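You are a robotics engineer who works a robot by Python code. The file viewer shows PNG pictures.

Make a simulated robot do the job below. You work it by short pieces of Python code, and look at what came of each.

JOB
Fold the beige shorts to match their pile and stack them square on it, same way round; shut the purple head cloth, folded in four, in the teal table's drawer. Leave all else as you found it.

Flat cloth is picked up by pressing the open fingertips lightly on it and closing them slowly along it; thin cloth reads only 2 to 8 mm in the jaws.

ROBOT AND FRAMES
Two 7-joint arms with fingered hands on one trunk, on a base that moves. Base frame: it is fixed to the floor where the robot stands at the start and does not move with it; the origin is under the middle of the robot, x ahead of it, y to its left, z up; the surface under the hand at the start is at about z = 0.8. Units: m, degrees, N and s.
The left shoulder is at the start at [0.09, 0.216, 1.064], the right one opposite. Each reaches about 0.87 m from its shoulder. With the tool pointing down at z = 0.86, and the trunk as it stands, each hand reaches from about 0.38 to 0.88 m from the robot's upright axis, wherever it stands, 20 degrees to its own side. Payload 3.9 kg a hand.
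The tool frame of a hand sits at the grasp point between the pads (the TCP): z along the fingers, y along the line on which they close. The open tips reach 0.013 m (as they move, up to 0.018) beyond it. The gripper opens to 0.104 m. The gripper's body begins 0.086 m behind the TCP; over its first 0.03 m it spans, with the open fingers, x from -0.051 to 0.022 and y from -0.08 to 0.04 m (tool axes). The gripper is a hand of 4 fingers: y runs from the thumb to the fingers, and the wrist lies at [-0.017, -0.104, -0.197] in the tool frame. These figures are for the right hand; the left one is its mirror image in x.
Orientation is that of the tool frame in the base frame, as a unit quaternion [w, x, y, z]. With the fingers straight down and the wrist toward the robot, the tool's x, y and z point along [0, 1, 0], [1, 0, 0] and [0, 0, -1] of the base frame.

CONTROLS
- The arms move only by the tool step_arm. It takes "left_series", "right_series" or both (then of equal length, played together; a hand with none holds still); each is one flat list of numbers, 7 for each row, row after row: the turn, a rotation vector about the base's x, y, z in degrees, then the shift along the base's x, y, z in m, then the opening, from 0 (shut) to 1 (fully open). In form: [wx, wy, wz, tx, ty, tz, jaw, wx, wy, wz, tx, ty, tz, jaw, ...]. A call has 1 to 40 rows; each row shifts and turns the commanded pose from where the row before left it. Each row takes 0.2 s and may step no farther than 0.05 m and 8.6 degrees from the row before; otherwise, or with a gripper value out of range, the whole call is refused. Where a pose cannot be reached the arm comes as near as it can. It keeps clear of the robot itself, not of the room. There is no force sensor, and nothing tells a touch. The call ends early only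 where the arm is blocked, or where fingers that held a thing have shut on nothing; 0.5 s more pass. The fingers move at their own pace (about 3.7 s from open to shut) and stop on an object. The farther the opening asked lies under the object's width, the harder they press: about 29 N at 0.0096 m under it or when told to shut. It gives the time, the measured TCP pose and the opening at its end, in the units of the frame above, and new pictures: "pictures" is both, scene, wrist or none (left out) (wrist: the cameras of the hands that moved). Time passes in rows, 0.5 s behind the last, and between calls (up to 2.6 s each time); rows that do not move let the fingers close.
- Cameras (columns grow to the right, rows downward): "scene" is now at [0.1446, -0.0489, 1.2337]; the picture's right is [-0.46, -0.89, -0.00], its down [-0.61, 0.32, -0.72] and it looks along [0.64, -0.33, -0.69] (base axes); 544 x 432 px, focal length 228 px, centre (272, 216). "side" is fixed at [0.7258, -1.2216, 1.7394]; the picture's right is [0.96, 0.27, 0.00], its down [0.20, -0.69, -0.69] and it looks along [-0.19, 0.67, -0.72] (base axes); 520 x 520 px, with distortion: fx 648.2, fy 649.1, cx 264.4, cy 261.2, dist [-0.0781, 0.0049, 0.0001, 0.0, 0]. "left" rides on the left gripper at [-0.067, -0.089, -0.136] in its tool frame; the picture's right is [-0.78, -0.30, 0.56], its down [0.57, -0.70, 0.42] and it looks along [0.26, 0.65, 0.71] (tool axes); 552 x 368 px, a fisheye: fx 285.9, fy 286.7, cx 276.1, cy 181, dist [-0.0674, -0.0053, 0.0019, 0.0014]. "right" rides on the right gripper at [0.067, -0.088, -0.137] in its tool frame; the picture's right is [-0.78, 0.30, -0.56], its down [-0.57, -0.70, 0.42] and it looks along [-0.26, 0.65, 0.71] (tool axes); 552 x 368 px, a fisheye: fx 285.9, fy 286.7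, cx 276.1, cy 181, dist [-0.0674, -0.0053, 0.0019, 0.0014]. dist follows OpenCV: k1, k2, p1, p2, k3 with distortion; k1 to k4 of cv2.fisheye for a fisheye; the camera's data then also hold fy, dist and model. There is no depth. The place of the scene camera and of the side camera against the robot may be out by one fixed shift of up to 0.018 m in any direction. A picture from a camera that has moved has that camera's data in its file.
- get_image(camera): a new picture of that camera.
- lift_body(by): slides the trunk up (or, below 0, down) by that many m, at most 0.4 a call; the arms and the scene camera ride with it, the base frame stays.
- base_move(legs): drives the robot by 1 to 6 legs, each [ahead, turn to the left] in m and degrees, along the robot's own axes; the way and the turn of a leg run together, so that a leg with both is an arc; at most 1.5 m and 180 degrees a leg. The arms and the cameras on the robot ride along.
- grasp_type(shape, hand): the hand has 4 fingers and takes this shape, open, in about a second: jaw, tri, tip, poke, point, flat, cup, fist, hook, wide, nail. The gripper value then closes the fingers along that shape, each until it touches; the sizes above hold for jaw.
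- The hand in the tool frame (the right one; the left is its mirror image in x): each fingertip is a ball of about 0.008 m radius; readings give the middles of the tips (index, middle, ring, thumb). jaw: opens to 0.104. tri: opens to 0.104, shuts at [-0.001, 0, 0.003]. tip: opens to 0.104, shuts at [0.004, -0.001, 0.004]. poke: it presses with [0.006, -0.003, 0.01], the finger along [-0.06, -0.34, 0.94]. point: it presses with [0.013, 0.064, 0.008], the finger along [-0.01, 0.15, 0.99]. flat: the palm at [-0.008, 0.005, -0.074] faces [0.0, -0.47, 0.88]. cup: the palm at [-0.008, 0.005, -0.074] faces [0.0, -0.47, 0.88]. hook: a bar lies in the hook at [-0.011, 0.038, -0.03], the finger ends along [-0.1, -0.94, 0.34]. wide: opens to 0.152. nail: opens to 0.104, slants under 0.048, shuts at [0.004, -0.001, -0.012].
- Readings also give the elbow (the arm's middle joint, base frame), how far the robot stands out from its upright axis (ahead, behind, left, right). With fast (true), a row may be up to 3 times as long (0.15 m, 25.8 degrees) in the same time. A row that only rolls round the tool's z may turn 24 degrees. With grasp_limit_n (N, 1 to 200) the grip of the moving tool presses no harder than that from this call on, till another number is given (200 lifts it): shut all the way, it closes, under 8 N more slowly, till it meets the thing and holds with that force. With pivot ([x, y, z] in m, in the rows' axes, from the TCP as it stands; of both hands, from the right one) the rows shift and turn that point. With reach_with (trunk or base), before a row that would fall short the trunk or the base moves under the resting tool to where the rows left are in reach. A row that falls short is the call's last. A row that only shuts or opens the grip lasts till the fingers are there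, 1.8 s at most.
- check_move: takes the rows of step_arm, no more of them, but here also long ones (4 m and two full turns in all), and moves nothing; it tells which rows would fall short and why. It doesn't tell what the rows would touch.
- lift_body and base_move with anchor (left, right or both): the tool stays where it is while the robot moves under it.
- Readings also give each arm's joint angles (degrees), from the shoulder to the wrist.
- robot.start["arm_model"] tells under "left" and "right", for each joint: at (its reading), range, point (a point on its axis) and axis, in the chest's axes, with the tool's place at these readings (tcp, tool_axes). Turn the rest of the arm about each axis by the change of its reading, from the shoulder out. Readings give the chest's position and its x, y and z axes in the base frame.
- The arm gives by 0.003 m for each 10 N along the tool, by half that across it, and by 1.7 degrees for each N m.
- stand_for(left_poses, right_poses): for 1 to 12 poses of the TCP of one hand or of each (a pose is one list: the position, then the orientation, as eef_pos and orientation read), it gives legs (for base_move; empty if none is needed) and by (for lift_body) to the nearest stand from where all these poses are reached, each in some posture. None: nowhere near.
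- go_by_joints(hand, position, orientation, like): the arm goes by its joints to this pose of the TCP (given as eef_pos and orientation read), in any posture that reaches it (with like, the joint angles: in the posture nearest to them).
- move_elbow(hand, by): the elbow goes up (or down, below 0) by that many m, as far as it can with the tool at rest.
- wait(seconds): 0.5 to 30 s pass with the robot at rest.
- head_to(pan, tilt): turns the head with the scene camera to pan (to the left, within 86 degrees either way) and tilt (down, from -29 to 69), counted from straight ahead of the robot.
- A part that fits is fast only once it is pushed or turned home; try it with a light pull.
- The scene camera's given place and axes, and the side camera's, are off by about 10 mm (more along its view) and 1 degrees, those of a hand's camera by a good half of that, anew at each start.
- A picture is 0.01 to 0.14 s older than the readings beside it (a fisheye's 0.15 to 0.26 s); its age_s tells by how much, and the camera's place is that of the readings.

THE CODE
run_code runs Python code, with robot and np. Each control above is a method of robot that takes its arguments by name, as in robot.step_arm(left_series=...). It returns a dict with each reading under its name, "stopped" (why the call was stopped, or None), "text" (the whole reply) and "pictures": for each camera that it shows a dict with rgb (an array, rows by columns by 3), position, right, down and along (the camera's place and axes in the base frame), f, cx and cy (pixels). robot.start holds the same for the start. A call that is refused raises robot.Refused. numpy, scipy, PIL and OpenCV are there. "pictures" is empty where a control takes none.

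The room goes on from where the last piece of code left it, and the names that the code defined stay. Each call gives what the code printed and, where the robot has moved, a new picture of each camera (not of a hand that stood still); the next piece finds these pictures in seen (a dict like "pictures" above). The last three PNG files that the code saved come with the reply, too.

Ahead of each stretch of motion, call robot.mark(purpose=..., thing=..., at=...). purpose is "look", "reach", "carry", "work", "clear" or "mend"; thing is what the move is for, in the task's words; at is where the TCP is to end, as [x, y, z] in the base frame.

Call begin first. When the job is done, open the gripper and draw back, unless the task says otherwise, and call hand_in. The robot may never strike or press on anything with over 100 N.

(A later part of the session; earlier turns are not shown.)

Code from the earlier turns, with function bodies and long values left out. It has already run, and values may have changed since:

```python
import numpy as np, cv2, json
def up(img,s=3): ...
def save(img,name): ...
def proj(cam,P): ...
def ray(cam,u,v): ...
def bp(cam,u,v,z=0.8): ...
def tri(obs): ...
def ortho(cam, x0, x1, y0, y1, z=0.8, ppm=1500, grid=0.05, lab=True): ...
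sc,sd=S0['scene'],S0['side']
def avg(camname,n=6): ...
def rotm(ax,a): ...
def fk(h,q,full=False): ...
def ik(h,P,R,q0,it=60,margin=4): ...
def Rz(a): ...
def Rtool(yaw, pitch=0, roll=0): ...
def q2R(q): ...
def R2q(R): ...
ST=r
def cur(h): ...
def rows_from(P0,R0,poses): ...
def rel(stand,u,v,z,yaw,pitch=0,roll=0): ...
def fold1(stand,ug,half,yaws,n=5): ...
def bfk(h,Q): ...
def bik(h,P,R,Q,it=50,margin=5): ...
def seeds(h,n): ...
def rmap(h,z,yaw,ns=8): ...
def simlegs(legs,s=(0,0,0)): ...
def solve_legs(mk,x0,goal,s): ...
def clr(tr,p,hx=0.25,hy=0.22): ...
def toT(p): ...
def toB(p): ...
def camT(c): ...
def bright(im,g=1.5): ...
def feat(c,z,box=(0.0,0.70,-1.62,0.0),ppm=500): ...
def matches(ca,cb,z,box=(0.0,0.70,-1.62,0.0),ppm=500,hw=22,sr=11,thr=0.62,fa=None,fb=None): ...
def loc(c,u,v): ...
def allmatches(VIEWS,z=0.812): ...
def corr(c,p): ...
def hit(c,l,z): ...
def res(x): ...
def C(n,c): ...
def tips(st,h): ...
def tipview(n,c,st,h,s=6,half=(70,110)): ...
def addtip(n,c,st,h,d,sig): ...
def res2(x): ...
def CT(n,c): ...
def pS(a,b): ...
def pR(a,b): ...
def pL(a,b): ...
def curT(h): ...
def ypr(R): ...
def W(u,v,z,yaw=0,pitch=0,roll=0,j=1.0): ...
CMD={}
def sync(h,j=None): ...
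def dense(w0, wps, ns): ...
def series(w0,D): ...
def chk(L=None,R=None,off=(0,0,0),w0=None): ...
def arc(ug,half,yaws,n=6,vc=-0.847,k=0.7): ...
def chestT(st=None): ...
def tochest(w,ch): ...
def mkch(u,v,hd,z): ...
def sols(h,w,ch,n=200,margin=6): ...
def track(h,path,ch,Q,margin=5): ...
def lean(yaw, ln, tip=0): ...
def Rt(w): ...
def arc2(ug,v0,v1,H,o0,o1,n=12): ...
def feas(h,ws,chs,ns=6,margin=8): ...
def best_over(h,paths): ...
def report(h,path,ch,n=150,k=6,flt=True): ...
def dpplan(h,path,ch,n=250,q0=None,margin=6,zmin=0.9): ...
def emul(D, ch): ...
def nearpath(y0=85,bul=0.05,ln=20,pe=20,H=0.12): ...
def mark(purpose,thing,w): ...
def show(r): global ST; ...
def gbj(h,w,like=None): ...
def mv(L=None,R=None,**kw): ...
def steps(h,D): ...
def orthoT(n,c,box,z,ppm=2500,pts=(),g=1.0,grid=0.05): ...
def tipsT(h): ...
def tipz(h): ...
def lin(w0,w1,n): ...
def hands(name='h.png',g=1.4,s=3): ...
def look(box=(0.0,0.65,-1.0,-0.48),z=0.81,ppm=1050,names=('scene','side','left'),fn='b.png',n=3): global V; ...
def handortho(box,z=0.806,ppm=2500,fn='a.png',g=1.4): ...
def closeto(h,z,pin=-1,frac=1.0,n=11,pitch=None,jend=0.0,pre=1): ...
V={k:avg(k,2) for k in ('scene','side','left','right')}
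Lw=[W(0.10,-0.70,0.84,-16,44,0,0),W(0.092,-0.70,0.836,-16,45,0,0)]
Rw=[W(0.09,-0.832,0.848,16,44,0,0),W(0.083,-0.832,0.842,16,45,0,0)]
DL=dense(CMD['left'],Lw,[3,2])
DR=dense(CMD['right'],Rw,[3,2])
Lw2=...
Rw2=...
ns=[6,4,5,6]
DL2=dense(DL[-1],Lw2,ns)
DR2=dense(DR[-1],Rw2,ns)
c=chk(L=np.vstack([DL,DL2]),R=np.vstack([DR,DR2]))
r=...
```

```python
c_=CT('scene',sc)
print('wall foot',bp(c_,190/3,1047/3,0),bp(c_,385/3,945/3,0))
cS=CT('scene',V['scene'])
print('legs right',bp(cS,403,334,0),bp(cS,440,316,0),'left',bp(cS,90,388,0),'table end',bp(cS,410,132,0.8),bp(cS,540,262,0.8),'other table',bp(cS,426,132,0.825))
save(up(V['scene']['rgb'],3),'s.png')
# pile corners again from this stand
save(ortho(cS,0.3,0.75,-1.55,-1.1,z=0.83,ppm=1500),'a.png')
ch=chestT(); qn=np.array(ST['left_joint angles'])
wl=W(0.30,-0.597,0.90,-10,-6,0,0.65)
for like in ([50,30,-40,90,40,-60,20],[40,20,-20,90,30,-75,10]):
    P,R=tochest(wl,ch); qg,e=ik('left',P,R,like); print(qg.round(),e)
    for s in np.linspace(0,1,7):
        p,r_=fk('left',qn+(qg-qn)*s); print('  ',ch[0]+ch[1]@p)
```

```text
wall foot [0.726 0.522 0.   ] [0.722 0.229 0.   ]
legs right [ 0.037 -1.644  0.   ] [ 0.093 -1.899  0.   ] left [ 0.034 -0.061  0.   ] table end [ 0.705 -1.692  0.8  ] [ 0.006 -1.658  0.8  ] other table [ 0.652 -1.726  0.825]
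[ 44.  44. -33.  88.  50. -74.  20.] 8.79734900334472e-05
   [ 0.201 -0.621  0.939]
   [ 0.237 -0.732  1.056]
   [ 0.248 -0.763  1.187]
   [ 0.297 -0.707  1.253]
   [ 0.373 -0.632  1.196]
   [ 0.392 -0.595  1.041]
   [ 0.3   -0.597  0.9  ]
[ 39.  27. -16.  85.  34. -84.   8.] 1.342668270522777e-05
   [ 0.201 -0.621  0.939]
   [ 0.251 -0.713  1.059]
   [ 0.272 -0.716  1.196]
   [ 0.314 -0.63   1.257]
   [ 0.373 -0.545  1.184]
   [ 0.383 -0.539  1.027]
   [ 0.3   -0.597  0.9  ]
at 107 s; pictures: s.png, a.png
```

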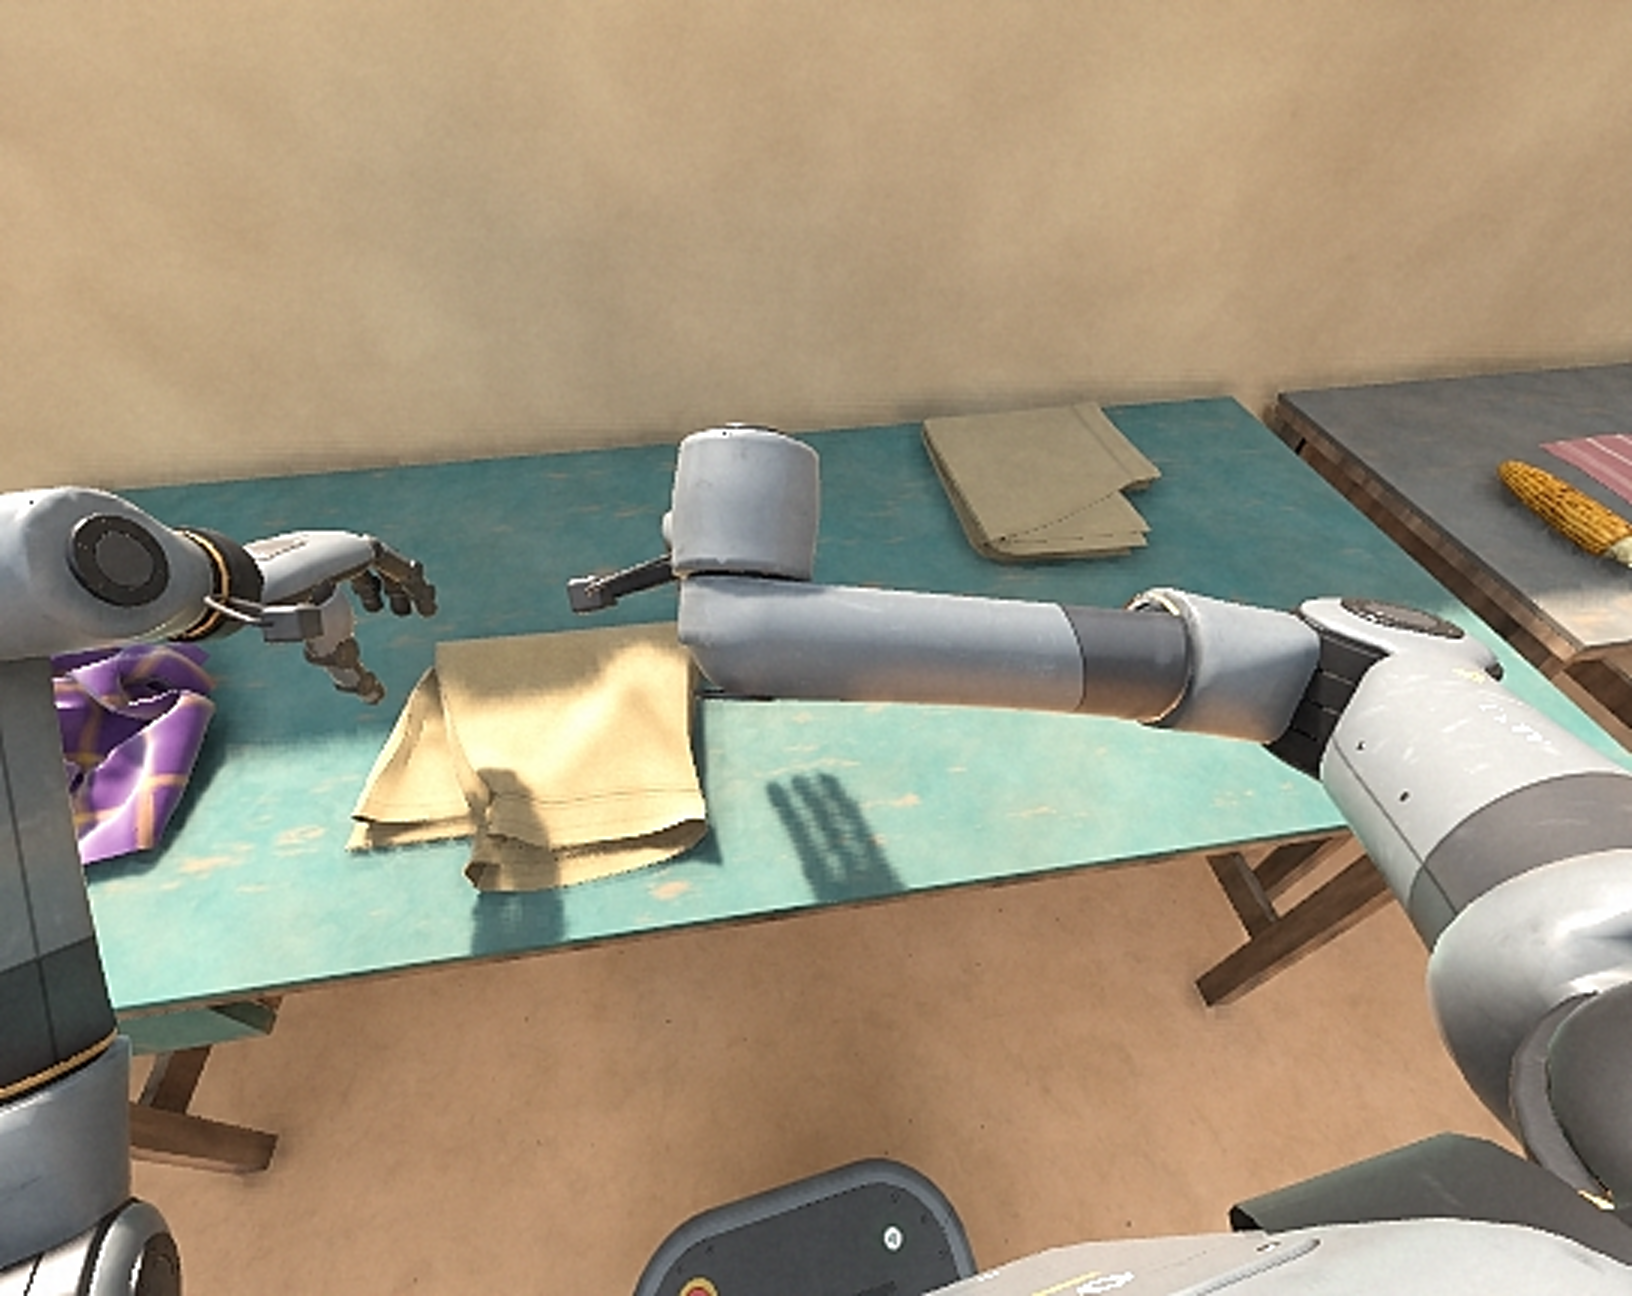

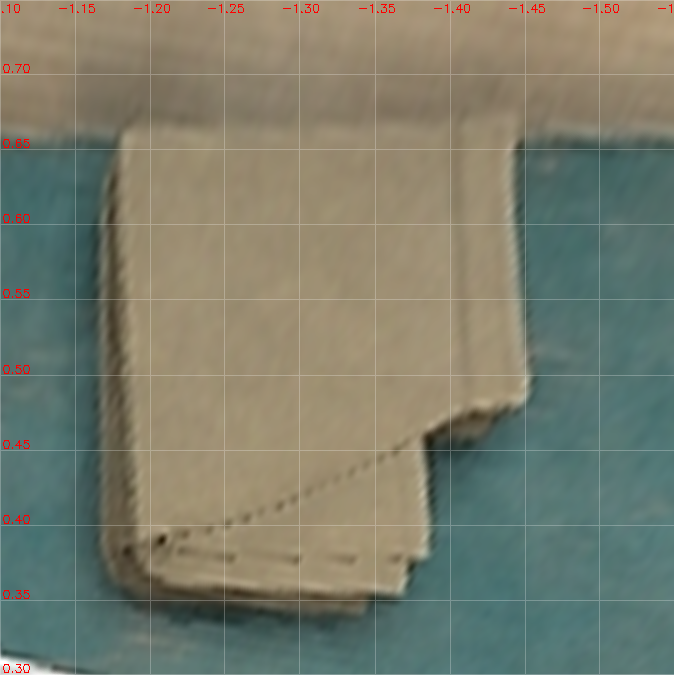

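```python
def place_path(h,ln=-10):
    u,yaw,rl,dz=(0.408,78,0,0) if h=='left' else (0.615,92,ln,0.005)
    return [W(u,-1.47,1.12+dz,yaw,-15,rl,0),W(u,-1.43,1.075+dz,yaw,-18,rl,0),W(u,-1.32,0.96+dz,yaw,-30,rl,0),W(u,-1.218,0.855+dz,yaw,-45,rl,0),W(u,-1.16,0.87+dz,yaw,-40,rl,0.4)]
stands=[(u,v,hd,z) for u in(-0.2,-0.16,-0.12) for v in(-1.22,-1.28,-1.34,-1.40) for hd in(10,20,30,40) for z in(1.16,1.24)]
chs=[mkch(*s) for s in stands]
eL=feas('left',place_path('left'),chs,margin=15).max(1); eR=feas('right',place_path('right'),chs,margin=15).max(1)
for s,a,b in zip(stands,eL,eR):
    if a<0.004 and b<0.004: print(s,round(a,4),round(b,4))
print(Rtool(92,0,-10)[:,2])
```

```text
[ 0.174  0.006 -0.985]
at 107 s; pictures: none, as the robot has not moved
```

```python
EL=feas('left',place_path('left'),chs,margin=8); ER=feas('right',place_path('right'),chs,margin=8)
sc_=np.maximum(EL.max(1),ER.max(1))
for i in np.argsort(sc_)[:12]: print(stands[i],EL[i],ER[i])
```

```text
(-0.12, -1.4, 30, 1.16) [0.012 0.    0.    0.    0.   ] [0.    0.    0.    0.013 0.031]
(-0.12, -1.34, 20, 1.16) [0.012 0.    0.    0.    0.   ] [0.    0.    0.    0.02  0.034]
(-0.12, -1.28, 10, 1.16) [0.015 0.    0.    0.    0.   ] [0.    0.    0.    0.027 0.04 ]
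(-0.12, -1.34, 30, 1.16) [0.041 0.015 0.    0.    0.   ] [0.    0.    0.    0.    0.002]
(-0.12, -1.4, 30, 1.24) [0.01 0.   0.   0.   0.  ] [0.    0.    0.    0.029 0.042]
(-0.12, -1.28, 20, 1.16) [0.042 0.015 0.    0.    0.   ] [0.    0.    0.    0.    0.007]
(-0.12, -1.4, 40, 1.16) [0.042 0.018 0.    0.    0.   ] [0.    0.    0.    0.    0.001]
(-0.12, -1.34, 20, 1.24) [0.009 0.    0.    0.    0.   ] [0.    0.    0.    0.033 0.044]
(-0.12, -1.34, 30, 1.24) [0.044 0.018 0.    0.    0.   ] [0.    0.    0.    0.002 0.013]
(-0.12, -1.4, 40, 1.24) [0.045 0.022 0.    0.    0.   ] [0.    0.    0.    0.    0.011]
(-0.12, -1.28, 20, 1.24) [0.045 0.016 0.    0.    0.   ] [0.    0.    0.    0.008 0.021]
(-0.12, -1.22, 10, 1.16) [0.046 0.017 0.    0.    0.   ] [0.    0.    0.    0.005 0.016]
at 107 s; pictures: none, as the robot has not moved
```

```python
def place_path(h):
    u,yaw,rl,dz=(0.408,75,-10,0) if h=='left' else (0.615,90,-22,0.005)
    return [W(u,-1.46,1.11+dz,yaw,-28,rl,0),W(u,-1.43,1.075+dz,yaw,-28,rl,0),W(u,-1.32,0.96+dz,yaw,-32,rl,0),W(u,-1.218,0.855+dz,yaw,-38,rl,0),W(u,-1.17,0.88+dz,yaw,-30,rl,0.4)]
EL=feas('left',place_path('left'),chs,margin=15); ER=feas('right',place_path('right'),chs,margin=15)
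sc_=np.maximum(EL.max(1),ER.max(1))
for i in np.argsort(sc_)[:16]: print(stands[i],EL[i],ER[i])
```

```text
(-0.12, -1.4, 30, 1.24) [0. 0. 0. 0. 0.] [0. 0. 0. 0. 0.]
(-0.12, -1.34, 20, 1.16) [0. 0. 0. 0. 0.] [0. 0. 0. 0. 0.]
(-0.12, -1.28, 10, 1.16) [0. 0. 0. 0. 0.] [0. 0. 0. 0. 0.]
(-0.12, -1.4, 30, 1.16) [0. 0. 0. 0. 0.] [0. 0. 0. 0. 0.]
(-0.12, -1.34, 20, 1.24) [0. 0. 0. 0. 0.] [0. 0. 0. 0. 0.]
(-0.12, -1.28, 10, 1.24) [0. 0. 0. 0. 0.] [0.    0.    0.    0.002 0.002]
(-0.16, -1.4, 30, 1.16) [0. 0. 0. 0. 0.] [0.    0.    0.    0.001 0.004]
(-0.12, -1.28, 20, 1.16) [0.005 0.    0.    0.    0.   ] [0. 0. 0. 0. 0.]
(-0.12, -1.34, 30, 1.16) [0.005 0.    0.    0.    0.   ] [0. 0. 0. 0. 0.]
(-0.12, -1.22, 10, 1.24) [0.006 0.    0.    0.    0.   ] [0. 0. 0. 0. 0.]
(-0.12, -1.22, 10, 1.16) [0.006 0.    0.    0.    0.   ] [0. 0. 0. 0. 0.]
(-0.12, -1.28, 20, 1.24) [0.006 0.    0.    0.    0.   ] [0. 0. 0. 0. 0.]
(-0.16, -1.34, 20, 1.16) [0. 0. 0. 0. 0.] [0.    0.    0.    0.006 0.008]
(-0.12, -1.4, 40, 1.16) [0.008 0.    0.    0.    0.   ] [0. 0. 0. 0. 0.]
(-0.12, -1.34, 30, 1.24) [0.008 0.    0.    0.    0.   ] [0. 0. 0. 0. 0.]
(-0.12, -1.4, 20, 1.16) [0. 0. 0. 0. 0.] [0.    0.    0.    0.006 0.01 ]
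at 107 s; pictures: none, as the robot has not moved
```

```python
GP={'left':Rtool(-15,-5,-10),'right':Rtool(-2,-3,-22)}
def PW(h,u,v,z,psi=0,th=0,j=0): return np.r_[u,v,z,ypr(Rz(psi)@rotm([0,1,0],np.radians(-th))@GP[h]),j]
wl=PW('left',0.305,-0.615,0.895,j=0.65)
P,R=tochest(wl,chestT()); qg,e=ik('left',P,R,[42,35,-25,88,42,-78,14]); print(qg,e)
mark('reach','folded beige shorts, at the cross fold',W(0.315,-0.71,0.82))
gbj('left',wl,qg)
DL=dense(CMD['left'],[PW('left',0.316,-0.62,0.86,j=0.55),PW('left',0.318,-0.621,0.836,j=0.55)],[6,3])
DR=dense(CMD['right'],[PW('right',0.305,-0.815,0.88,j=0.55),PW('right',0.311,-0.812,0.843,j=0.55)],[6,3])
c=chk(L=DL,R=DR); print(c)
if c.startswith('every'):
    r=mv(DL,DR,pictures='both'); print(tipz('left'),tipz('right')); handortho((0.2,0.42,-0.88,-0.55),z=0.82)
```

```text
[ 41.721  34.289 -20.591  81.907  52.826 -76.716   7.585] 0.00018666158884719547
t 112.7 stopped None chestT [-0.355 -0.89   1.16 ] hd 6.3
left [0.3046, -0.6149, 0.8951] [-14.9  -5.1  -9.9] open 0.0671 q [41.6, 33.4, -19.7, 81.8, 52.0, -77.4, 7.2] el [-0.105 -0.514  1.003]
right [0.2015, -0.8709, 0.9433] [10.   5.1  0.2] open 0.0667 q [48.8, 45.0, -56.4, 122.8, 26.4, -87.6, 72.4] el [-0.018 -1.233  1.043]
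every row is in reach
t 115.0 stopped None chestT [-0.355 -0.89   1.161] hd 6.3
left [0.3178, -0.6212, 0.836] [-15.1  -5.1  -9.9] open 0.058 q [41.3, 29.8, -22.7, 73.3, 50.2, -69.8, 3.5] el [-0.101 -0.531  0.994]
right [0.3107, -0.812, 0.8435] [ -1.7  -3.2 -22.2] open 0.0578 q [69.5, 10.4, -73.2, 59.5, 31.7, -88.1, 67.1] el [ 0.021 -1.036  1.068]
[0.8227, 0.8192, 0.8191, 0.8284] [0.8262, 0.834, 0.8449, 0.8348]
at 115 s; pictures: scene, right, left, side, a.png
```

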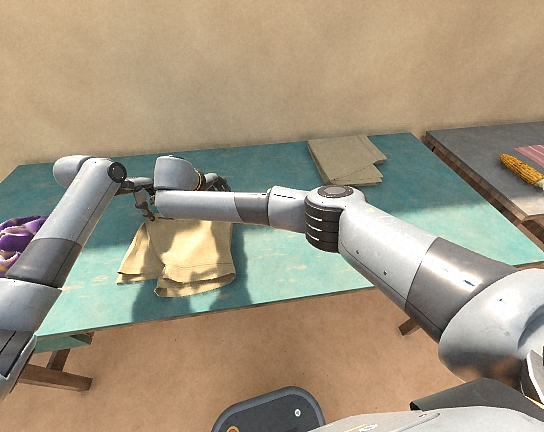

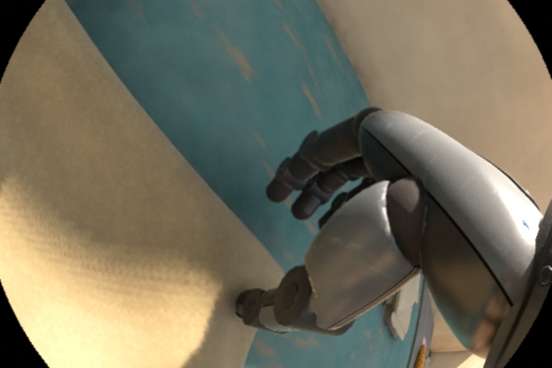

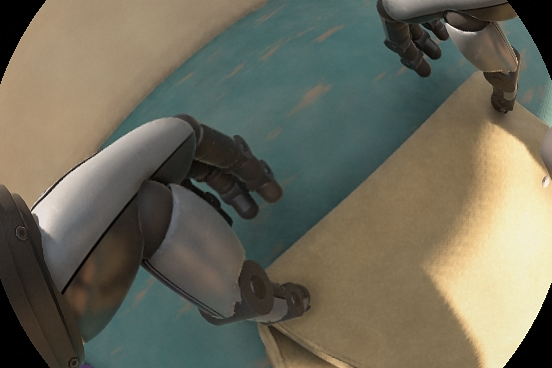

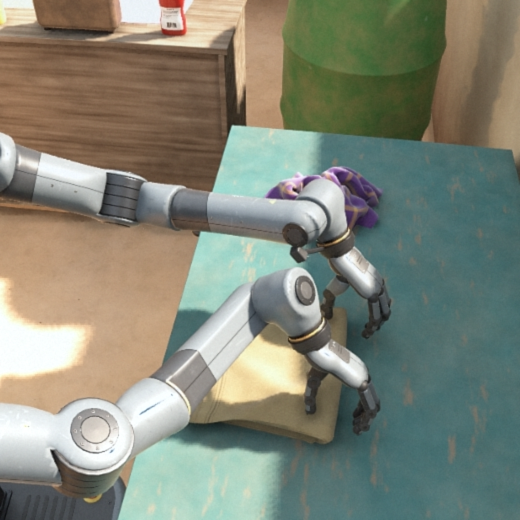

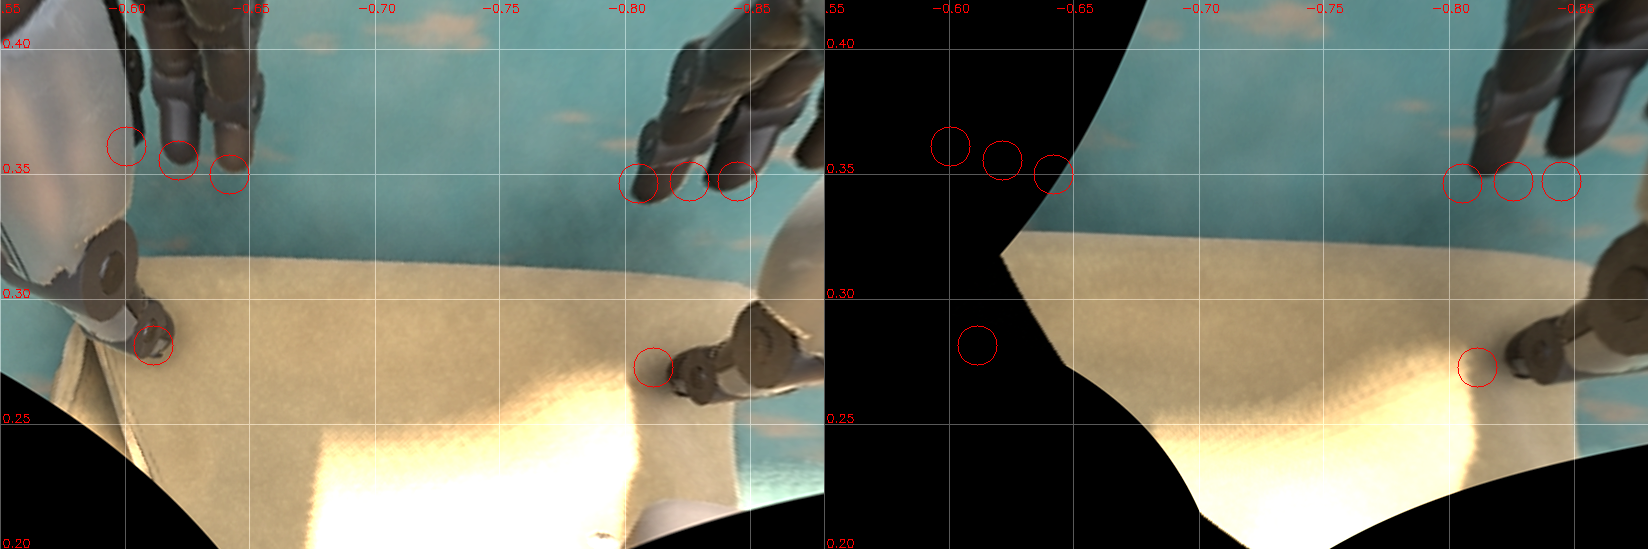

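```python
r=mv(dense(CMD['left'],[PW('left',0.317,-0.621,0.8165,j=0.55)],[4]),dense(CMD['right'],[PW('right',0.311,-0.812,0.824,j=0.55)],[4]))
print(tipz('left'),tipz('right'))
lagL=curT('left')[0][2]-CMD['left'][2]; lagR=curT('right')[0][2]-CMD['right'][2]; print(lagL,lagR)
```

```text
t 116.3 stopped None chestT [-0.355 -0.89   1.161] hd 6.3
left [0.3173, -0.6209, 0.817] [-14.9  -5.1  -9.9] open 0.058 q [40.5, 29.0, -23.2, 71.5, 49.9, -67.7, 2.5] el [-0.103 -0.534  0.989]
right [0.3107, -0.8116, 0.8251] [ -1.6  -3.3 -22.1] open 0.0578 q [68.4, 9.0, -74.2, 56.9, 31.0, -86.0, 67.5] el [ 0.018 -1.032  1.061]
[0.8037, 0.8002, 0.8001, 0.8094] [0.8078, 0.8155, 0.8264, 0.8165]
0.0004999999999999449 0.0010999999999999899
at 116 s; pictures: scene, right, left, side
```

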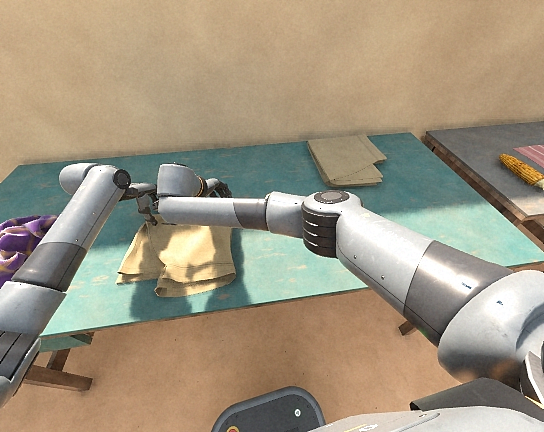

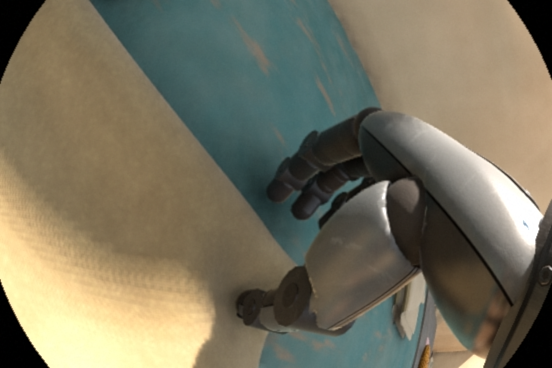

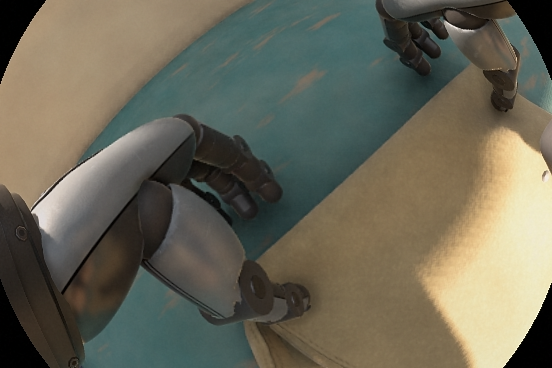

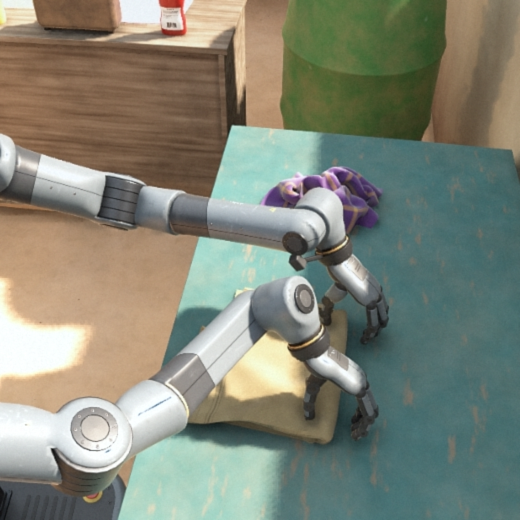

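```python
r=mv(closeto('left',0.8155,n=12,frac=0.9),closeto('right',0.8235,n=12,frac=0.9),pictures='both')
for h in('left','right'): print(h,r[h+'_fingertips'],tipz(h))
_=hands(g=1.2); Dx=avg('side',2); save(up(bright(Dx['rgb'][270:490,170:420],1.1),4),'a.png')
```

```text
t 119.6 stopped None chestT [-0.355 -0.89   1.161] hd 6.3
left [0.2935, -0.6144, 0.8161] [-14.9  -4.9 -10.1] open 0.008 q [35.5, 31.2, -21.8, 79.0, 49.4, -69.2, 4.0] el [-0.125 -0.521  0.977]
right [0.2861, -0.8098, 0.8255] [ -1.6  -3.2 -22.1] open 0.0118 q [66.0, 11.4, -73.7, 65.0, 28.9, -90.3, 70.2] el [ 0.017 -1.047  1.052]
left [[-0.0079, 0.0136, 0.0036], [0.0113, 0.014, 0.0041], [0.0306, 0.0075, 0.0013], [-0.0013, -0.0042, 0.0007]] [0.8048, 0.8009, 0.8008, 0.808]
right [[0.0077, 0.0135, 0.0037], [-0.0108, 0.015, 0.004], [-0.0298, 0.0118, 0.0005], [0.0014, -0.0045, -0.0005]] [0.8105, 0.8171, 0.8277, 0.8177]
at 120 s; pictures: scene, right, left, side, h.png, a.png
```

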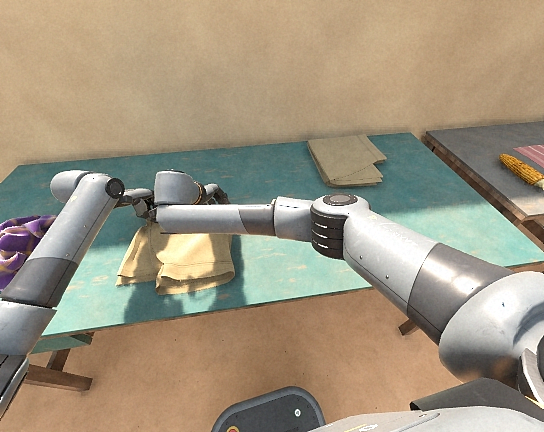

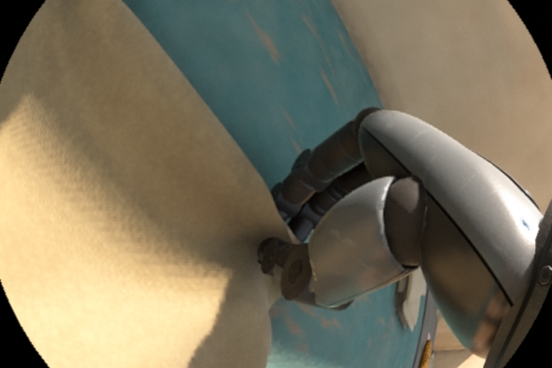

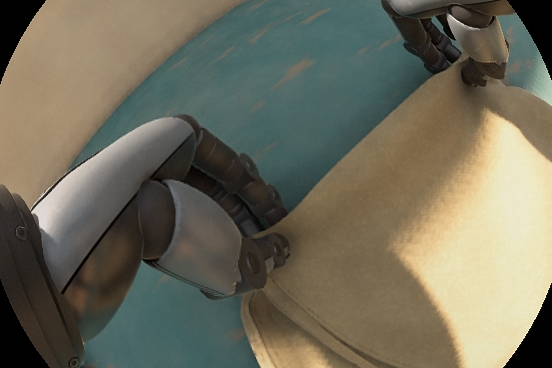

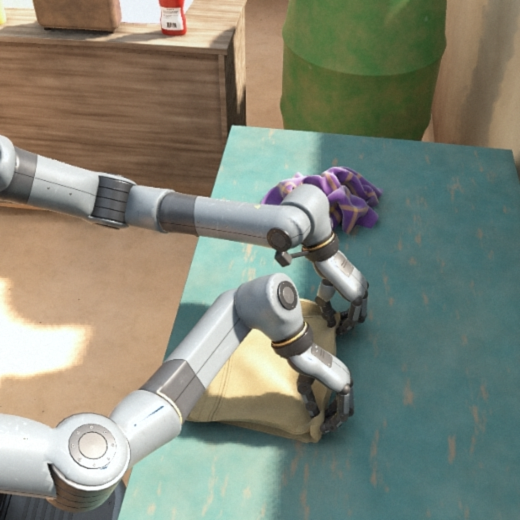

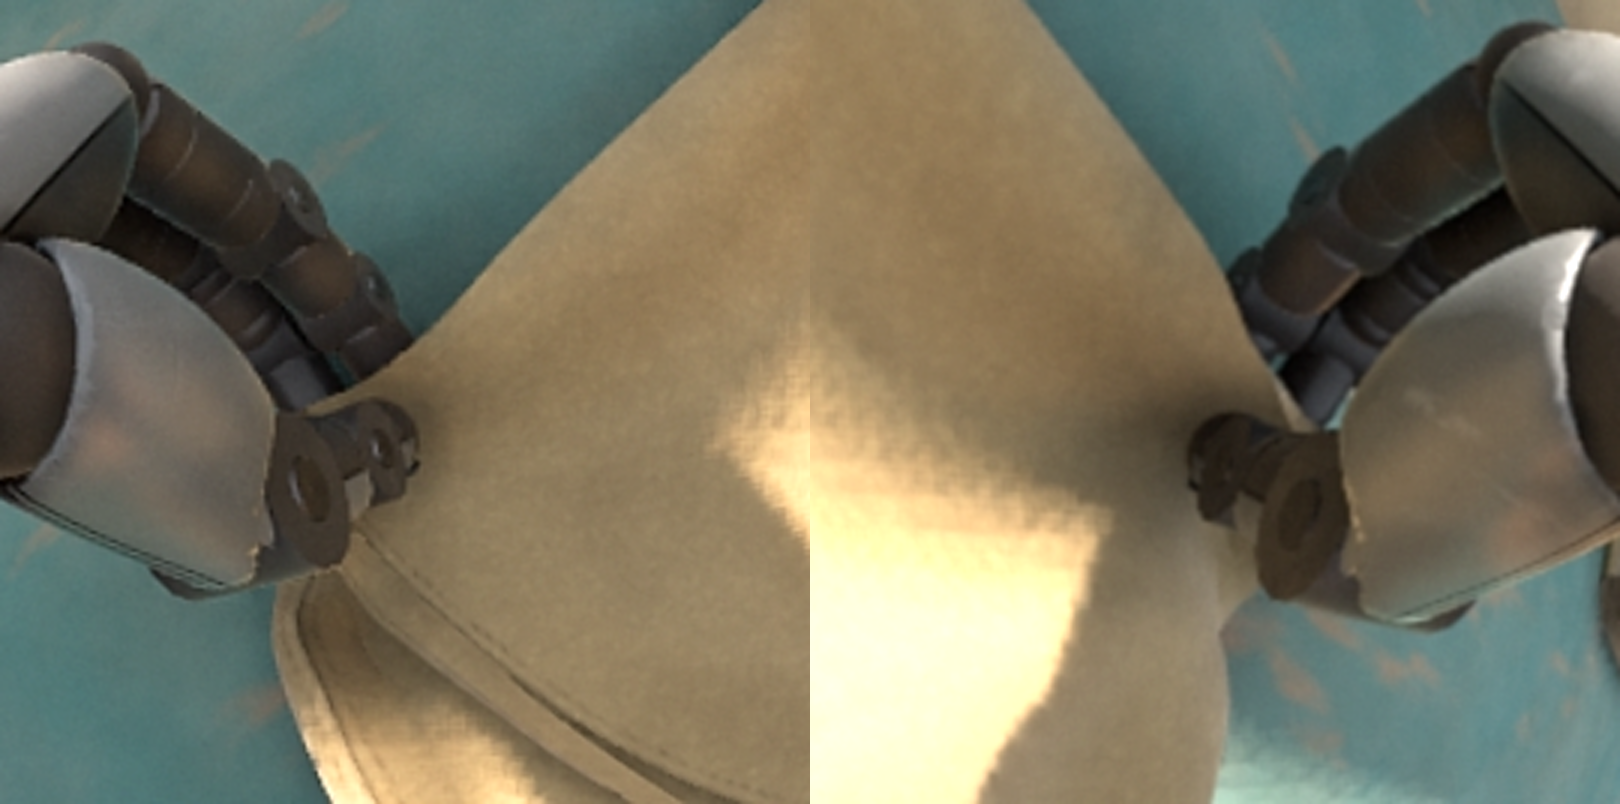

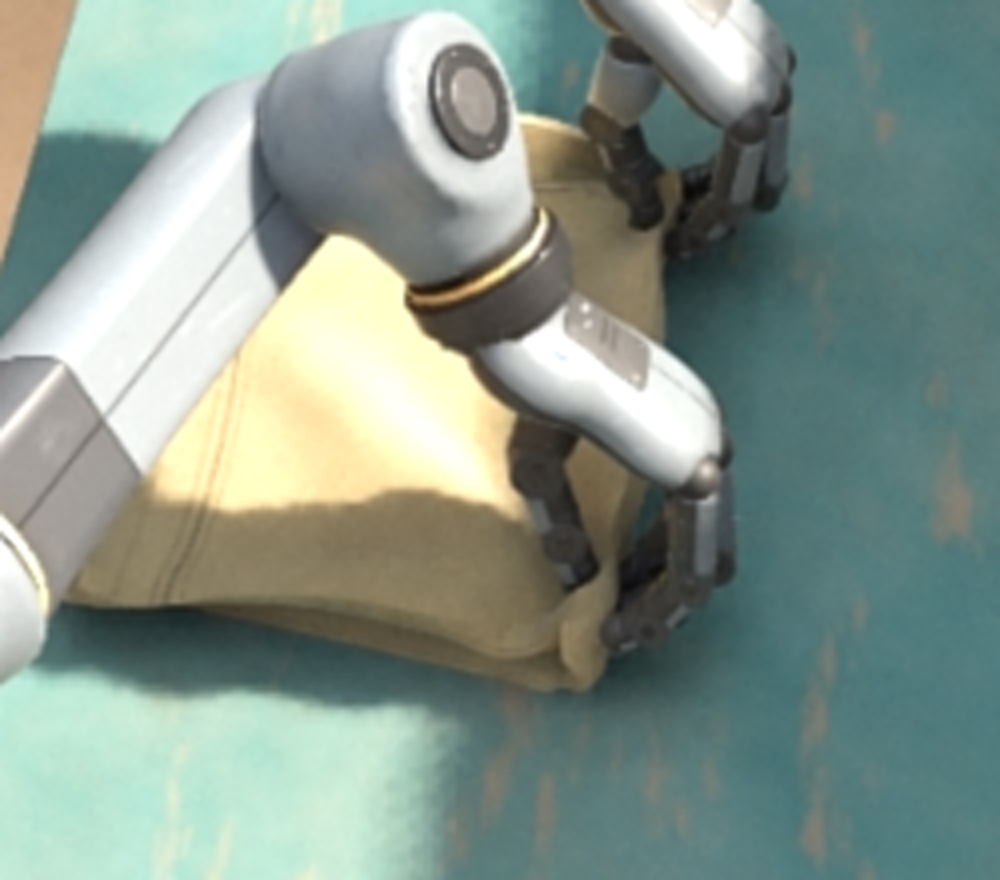

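```python
MID0=np.array([0.29,-0.712,0.8161])
OFF={'left':np.array([0.2935,-0.6144,0.8161])-MID0+[0,-0.001,0],'right':np.array([0.2861,-0.8098,0.8245])-MID0+[0,0.001,0]}
def pk(p,j=0):
    u,v,z,psi,th=p
    return {h:PW(h,*(np.array([u,v,z])+Rz(psi)@OFF[h]),psi,th,j) for h in OFF}
def pkpath(p0,ps,ns,js=None):
    Dp=dense(np.r_[p0,0][:6] if len(p0)==5 else p0,[np.r_[p,0][:6] if len(p)==5 else p for p in ps],ns)
    D=[pk(p[:5],p[5]) for p in Dp]; return np.array([d['left'] for d in D]),np.array([d['right'] for d in D])
P0=[0.29,-0.712,0.8161,0,0]
lift=[[0.275,-0.712,0.87,0,0],[0.22,-0.715,1.02,0,-5],[0.21,-0.76,1.11,12,-12],[0.22,-0.98,1.15,76,-24]]
DL,DR=pkpath(P0,lift,[4,6,5,12]); print(chk(L=DL,R=DR)[:600],steps('left',DL),steps('right',DR))
lay=[[0.53,-1.46,1.12,94.7,-24],[0.529,-1.425,1.072,94.7,-24],[0.525,-1.32,0.96,94.7,-30],[0.521,-1.215,0.853,94.7,-38]]
for st in ((-0.12,-1.33,21,1.16),(-0.13,-1.36,26,1.16),(-0.14,-1.33,20,1.16)):
    chp=mkch(*st); EL_,ER_=pkpath(lay[0],lay[1:],[1,3,3]); 
    print(st,chk(L=np.vstack([DL,emul(EL_,chp)]),R=np.vstack([DR,emul(ER_,chp)]))[:600])
```

```text
left hand would fall short: row 27 (row 27: the arm would meet the other arm; short by 0.016 m and 3.0 degrees; another posture of the arm reaches the last pose; with reach_with the robot looks for a place from which the rows are in reach) (np.float64(7.3), np.float64(0.036)) (np.float64(7.3), np.float64(0.03))
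(-0.12, -1.33, 21, 1.16) left hand would fall short: row 27, 28, 29 (row 27: the arm would meet the other arm; short by 0.015 m and 3.0 degrees; the last pose is in reach with the trunk moved by -0.1 m; with reach_with the robot looks for a place from which the rows are in reach)
right hand would fall short: row 29 (row 29: the arm would meet the other arm; short by 0.019 m and 0.0 degrees; another posture of the arm reaches the last pose; with reach_with the robot looks for a place from which the rows are in reach)
(-0.13, -1.36, 26, 1.16) left hand would fall short: row 27, 28, 29, 30, 31, 32, 33 (row 27: the arm would meet the other arm; short by 0.016 m and 3.0 degrees; the last pose is in reach with the trunk moved by -0.05 m; with reach_with the robot looks for a place from which the rows are in reach)
right hand would fall short: row 29 (row 29: the arm would meet the other arm; short by 0.019 m and 0.0 degrees; another posture of the arm reaches the last pose; with reach_with the robot looks for a place from which the rows are in reach)
(-0.14, -1.33, 20, 1.16) left hand would fall short: row 27, 28, 29 (row 27: the arm would meet the other arm; short by 0.015 m and 3.0 degrees; the last pose is in reach with the trunk moved by -0.05 m; with reach_with the robot looks for a place from which the rows are in reach)
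right hand would fall short: row 29 (row 29: the arm would meet the other arm; short by 0.019 m and 0.0 degrees; another posture of the arm reaches the last pose; with reach_with the robot looks for a place from which the rows are in reach)
at 120 s; pictures: scene, side
```

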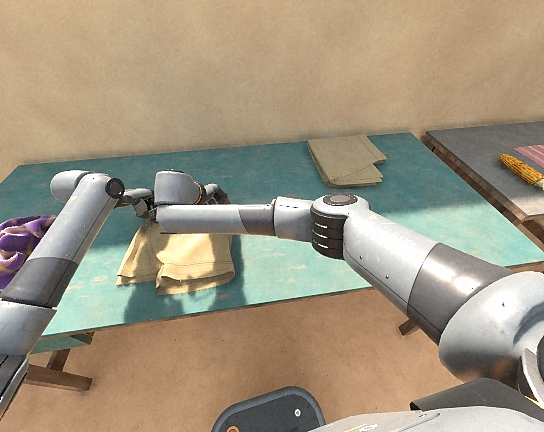

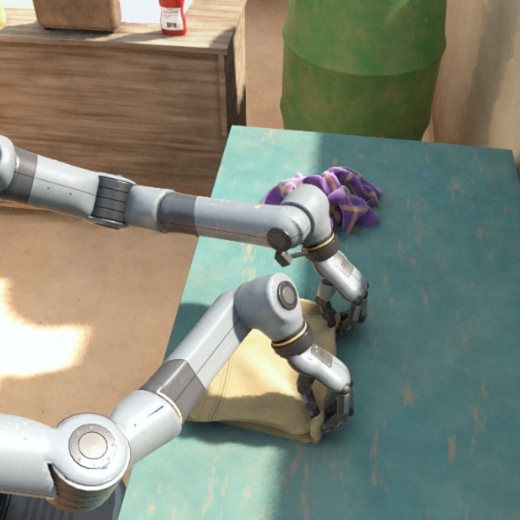

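```python
def pk(p):
    u,v,z,psi,thL,thR,ln,j=p
    out={}
    for h,th in (('left',thL),('right',thR)):
        G=GP[h] if h=='left' else rotm([1,0,0],np.radians(ln))@GP[h]
        out[h]=np.r_[np.array([u,v,z])+Rz(psi)@OFF[h],ypr(Rz(psi)@rotm([0,1,0],np.radians(-th))@G),j]
    return out
def pkpath(p0,ps,ns):
    D=[pk(p) for p in dense(np.array(p0,float),[np.array(p,float) for p in ps],ns)]; return np.array([d['left'] for d in D]),np.array([d['right'] for d in D])
P0=[0.29,-0.712,0.8161,0,0,0,0,0]
def short(t): return ' | '.join(l[:135] for l in t.split('\n'))
for thL,thR,ln in ((-30,-5,0),(-30,-10,8),(-20,0,8)):
    lift=[[0.275,-0.712,0.87,0,0,0,0,0],[0.22,-0.715,1.02,0,-5,0,0,0],[0.21,-0.76,1.11,12,-14,0,ln/2,0],[0.22,-0.98,1.15,76,thL,thR,ln,0]]
    DL,DR=pkpath(P0,lift,[4,6,5,12])
    lay=[[0.53,-1.46,1.12,94.7,thL,thR,ln,0],[0.529,-1.425,1.072,94.7,thL,thR,ln,0],[0.525,-1.32,0.96,94.7,-34,-18,ln/2,0],[0.521,-1.215,0.853,94.7,-40,-33,0,0]]
    for st in ((-0.12,-1.33,21,1.16),(-0.13,-1.38,28,1.16)):
        chp=mkch(*st); EL_,ER_=pkpath(lay[0],lay[1:],[1,3,3])
        print(thL,thR,ln,st,short(chk(L=np.vstack([DL,emul(EL_,chp)]),R=np.vstack([DR,emul(ER_,chp)]))))
```

```text
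-30 -5 0 (-0.12, -1.33, 21, 1.16) right hand would fall short: row 34 (row 34: the arm would meet the other arm; short by 0.03 m and 3.0 degrees; another posture of the 
-30 -5 0 (-0.13, -1.38, 28, 1.16) right hand would fall short: row 34 (row 34: the arm would meet the other arm; short by 0.028 m and 3.0 degrees; another posture of the
-30 -10 8 (-0.12, -1.33, 21, 1.16) right hand would fall short: row 34 (row 34: the arm would meet the other arm; short by 0.017 m and 2.0 degrees; another posture of the
-30 -10 8 (-0.13, -1.38, 28, 1.16) right hand would fall short: row 34 (row 34: the arm would meet the other arm; short by 0.017 m and 2.0 degrees; another posture of the
-20 0 8 (-0.12, -1.33, 21, 1.16) right hand would fall short: row 34 (row 34: the arm would meet the other arm; short by 0.019 m and 2.0 degrees; another posture of the
-20 0 8 (-0.13, -1.38, 28, 1.16) right hand would fall short: row 34 (row 34: the arm would meet the other arm; short by 0.017 m and 2.0 degrees; another posture of the
at 120 s; pictures: scene, side
```

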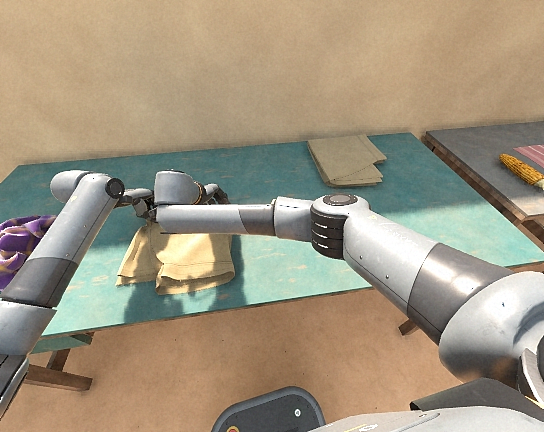

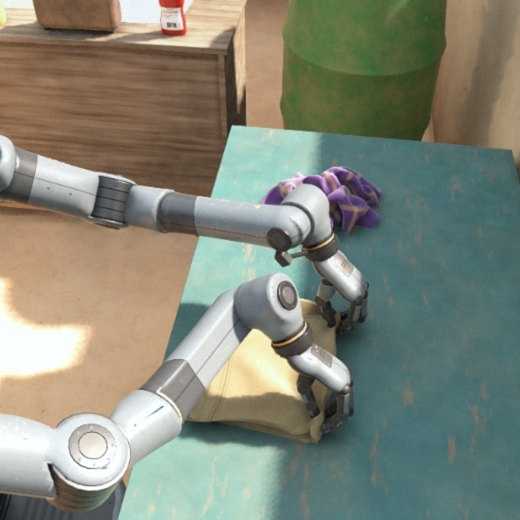

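```python
thL,thR,ln=-28,-6,4
lift=[[0.275,-0.712,0.87,0,0,0,0,0],[0.22,-0.715,1.02,0,-5,0,0,0],[0.21,-0.76,1.11,12,-14,0,ln/2,0],[0.22,-0.98,1.15,76,thL,thR,ln,0]]
DL,DR=pkpath(P0,lift,[4,6,5,12])
for eL_,eR_,el in ((-45,-22,4),(-50,-30,6),(-42,-20,0)):
    lay=[[0.53,-1.46,1.12,94.7,thL,thR,ln,0],[0.529,-1.425,1.072,94.7,thL,thR,ln,0],[0.525,-1.32,0.96,94.7,(thL+eL_)/2,(thR+eR_)/2,ln,0],[0.521,-1.215,0.853,94.7,eL_,eR_,el,0],[0.521,-1.175,0.87,94.7,eL_,eR_,el,0.4]]
    for st in ((-0.12,-1.33,21,1.16),(-0.13,-1.36,25,1.16),(-0.14,-1.33,21,1.16)):
        chp=mkch(*st); EL_,ER_=pkpath(lay[0],lay[1:],[1,3,3,2])
        print(eL_,eR_,el,st,short(chk(L=np.vstack([DL,emul(EL_,chp)]),R=np.vstack([DR,emul(ER_,chp)]))))
```

```text
-45 -22 4 (-0.12, -1.33, 21, 1.16) every row is in reach
-45 -22 4 (-0.13, -1.36, 25, 1.16) every row is in reach
-45 -22 4 (-0.14, -1.33, 21, 1.16) every row is in reach
-50 -30 6 (-0.12, -1.33, 21, 1.16) every row is in reach
-50 -30 6 (-0.13, -1.36, 25, 1.16) right hand would fall short: row 36 (row 36: the arm is stretched; short by 0.009 m and 0.0 degrees; the last pose is in reach with the
-50 -30 6 (-0.14, -1.33, 21, 1.16) right hand would fall short: row 35, 36 (row 35: the arm is stretched; short by 0.01 m and 0.0 degrees; no clear posture reaches the la
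-42 -20 0 (-0.12, -1.33, 21, 1.16) every row is in reach
-42 -20 0 (-0.13, -1.36, 25, 1.16) every row is in reach
-42 -20 0 (-0.14, -1.33, 21, 1.16) every row is in reach
at 120 s; pictures: scene, side
```

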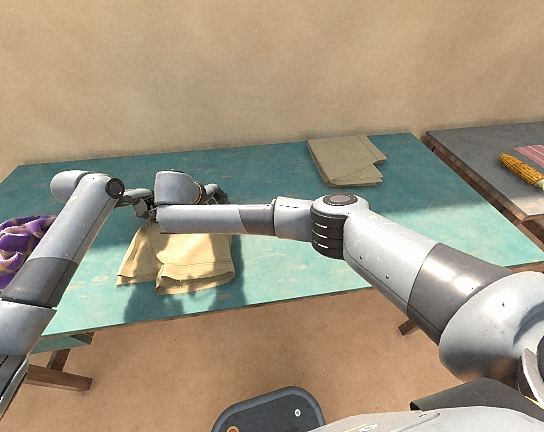

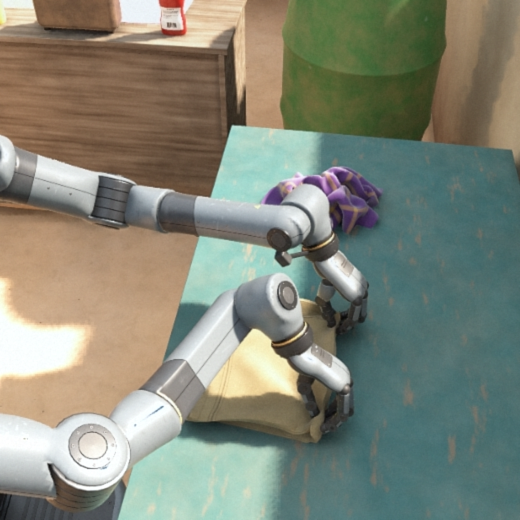

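```python
mark('carry','folded beige shorts, onto their pile',W(0.521,-1.215,0.853))
DL,DR=pkpath(P0,lift,[4,7,5,13]); print(short(chk(L=DL,R=DR)))
r=mv(DL,DR,pictures='both'); PK=np.array(lift[-1],float)
Sx=avg('scene',2); save(up(Sx['rgb'],2.5),'s.png')
```

```text
every row is in reach
t 126.1 stopped None chestT [-0.354 -0.89   1.16 ] hd 6.3
left [0.1286, -0.9532, 1.1496] [ 67.4 -33.  -15.8] open 0.0034 q [98.4, 37.4, -57.9, 109.3, 92.9, -99.6, 154.9] el [-0.023 -0.58   1.259]
right [0.3134, -1.0074, 1.1581] [ 76.2  -9.5 -18.4] open 0.0047 q [82.3, 65.0, -50.2, 92.5, 94.1, -79.5, -26.9] el [-0.009 -1.265  1.227]
at 126 s; pictures: scene, right, left, side, s.png
```

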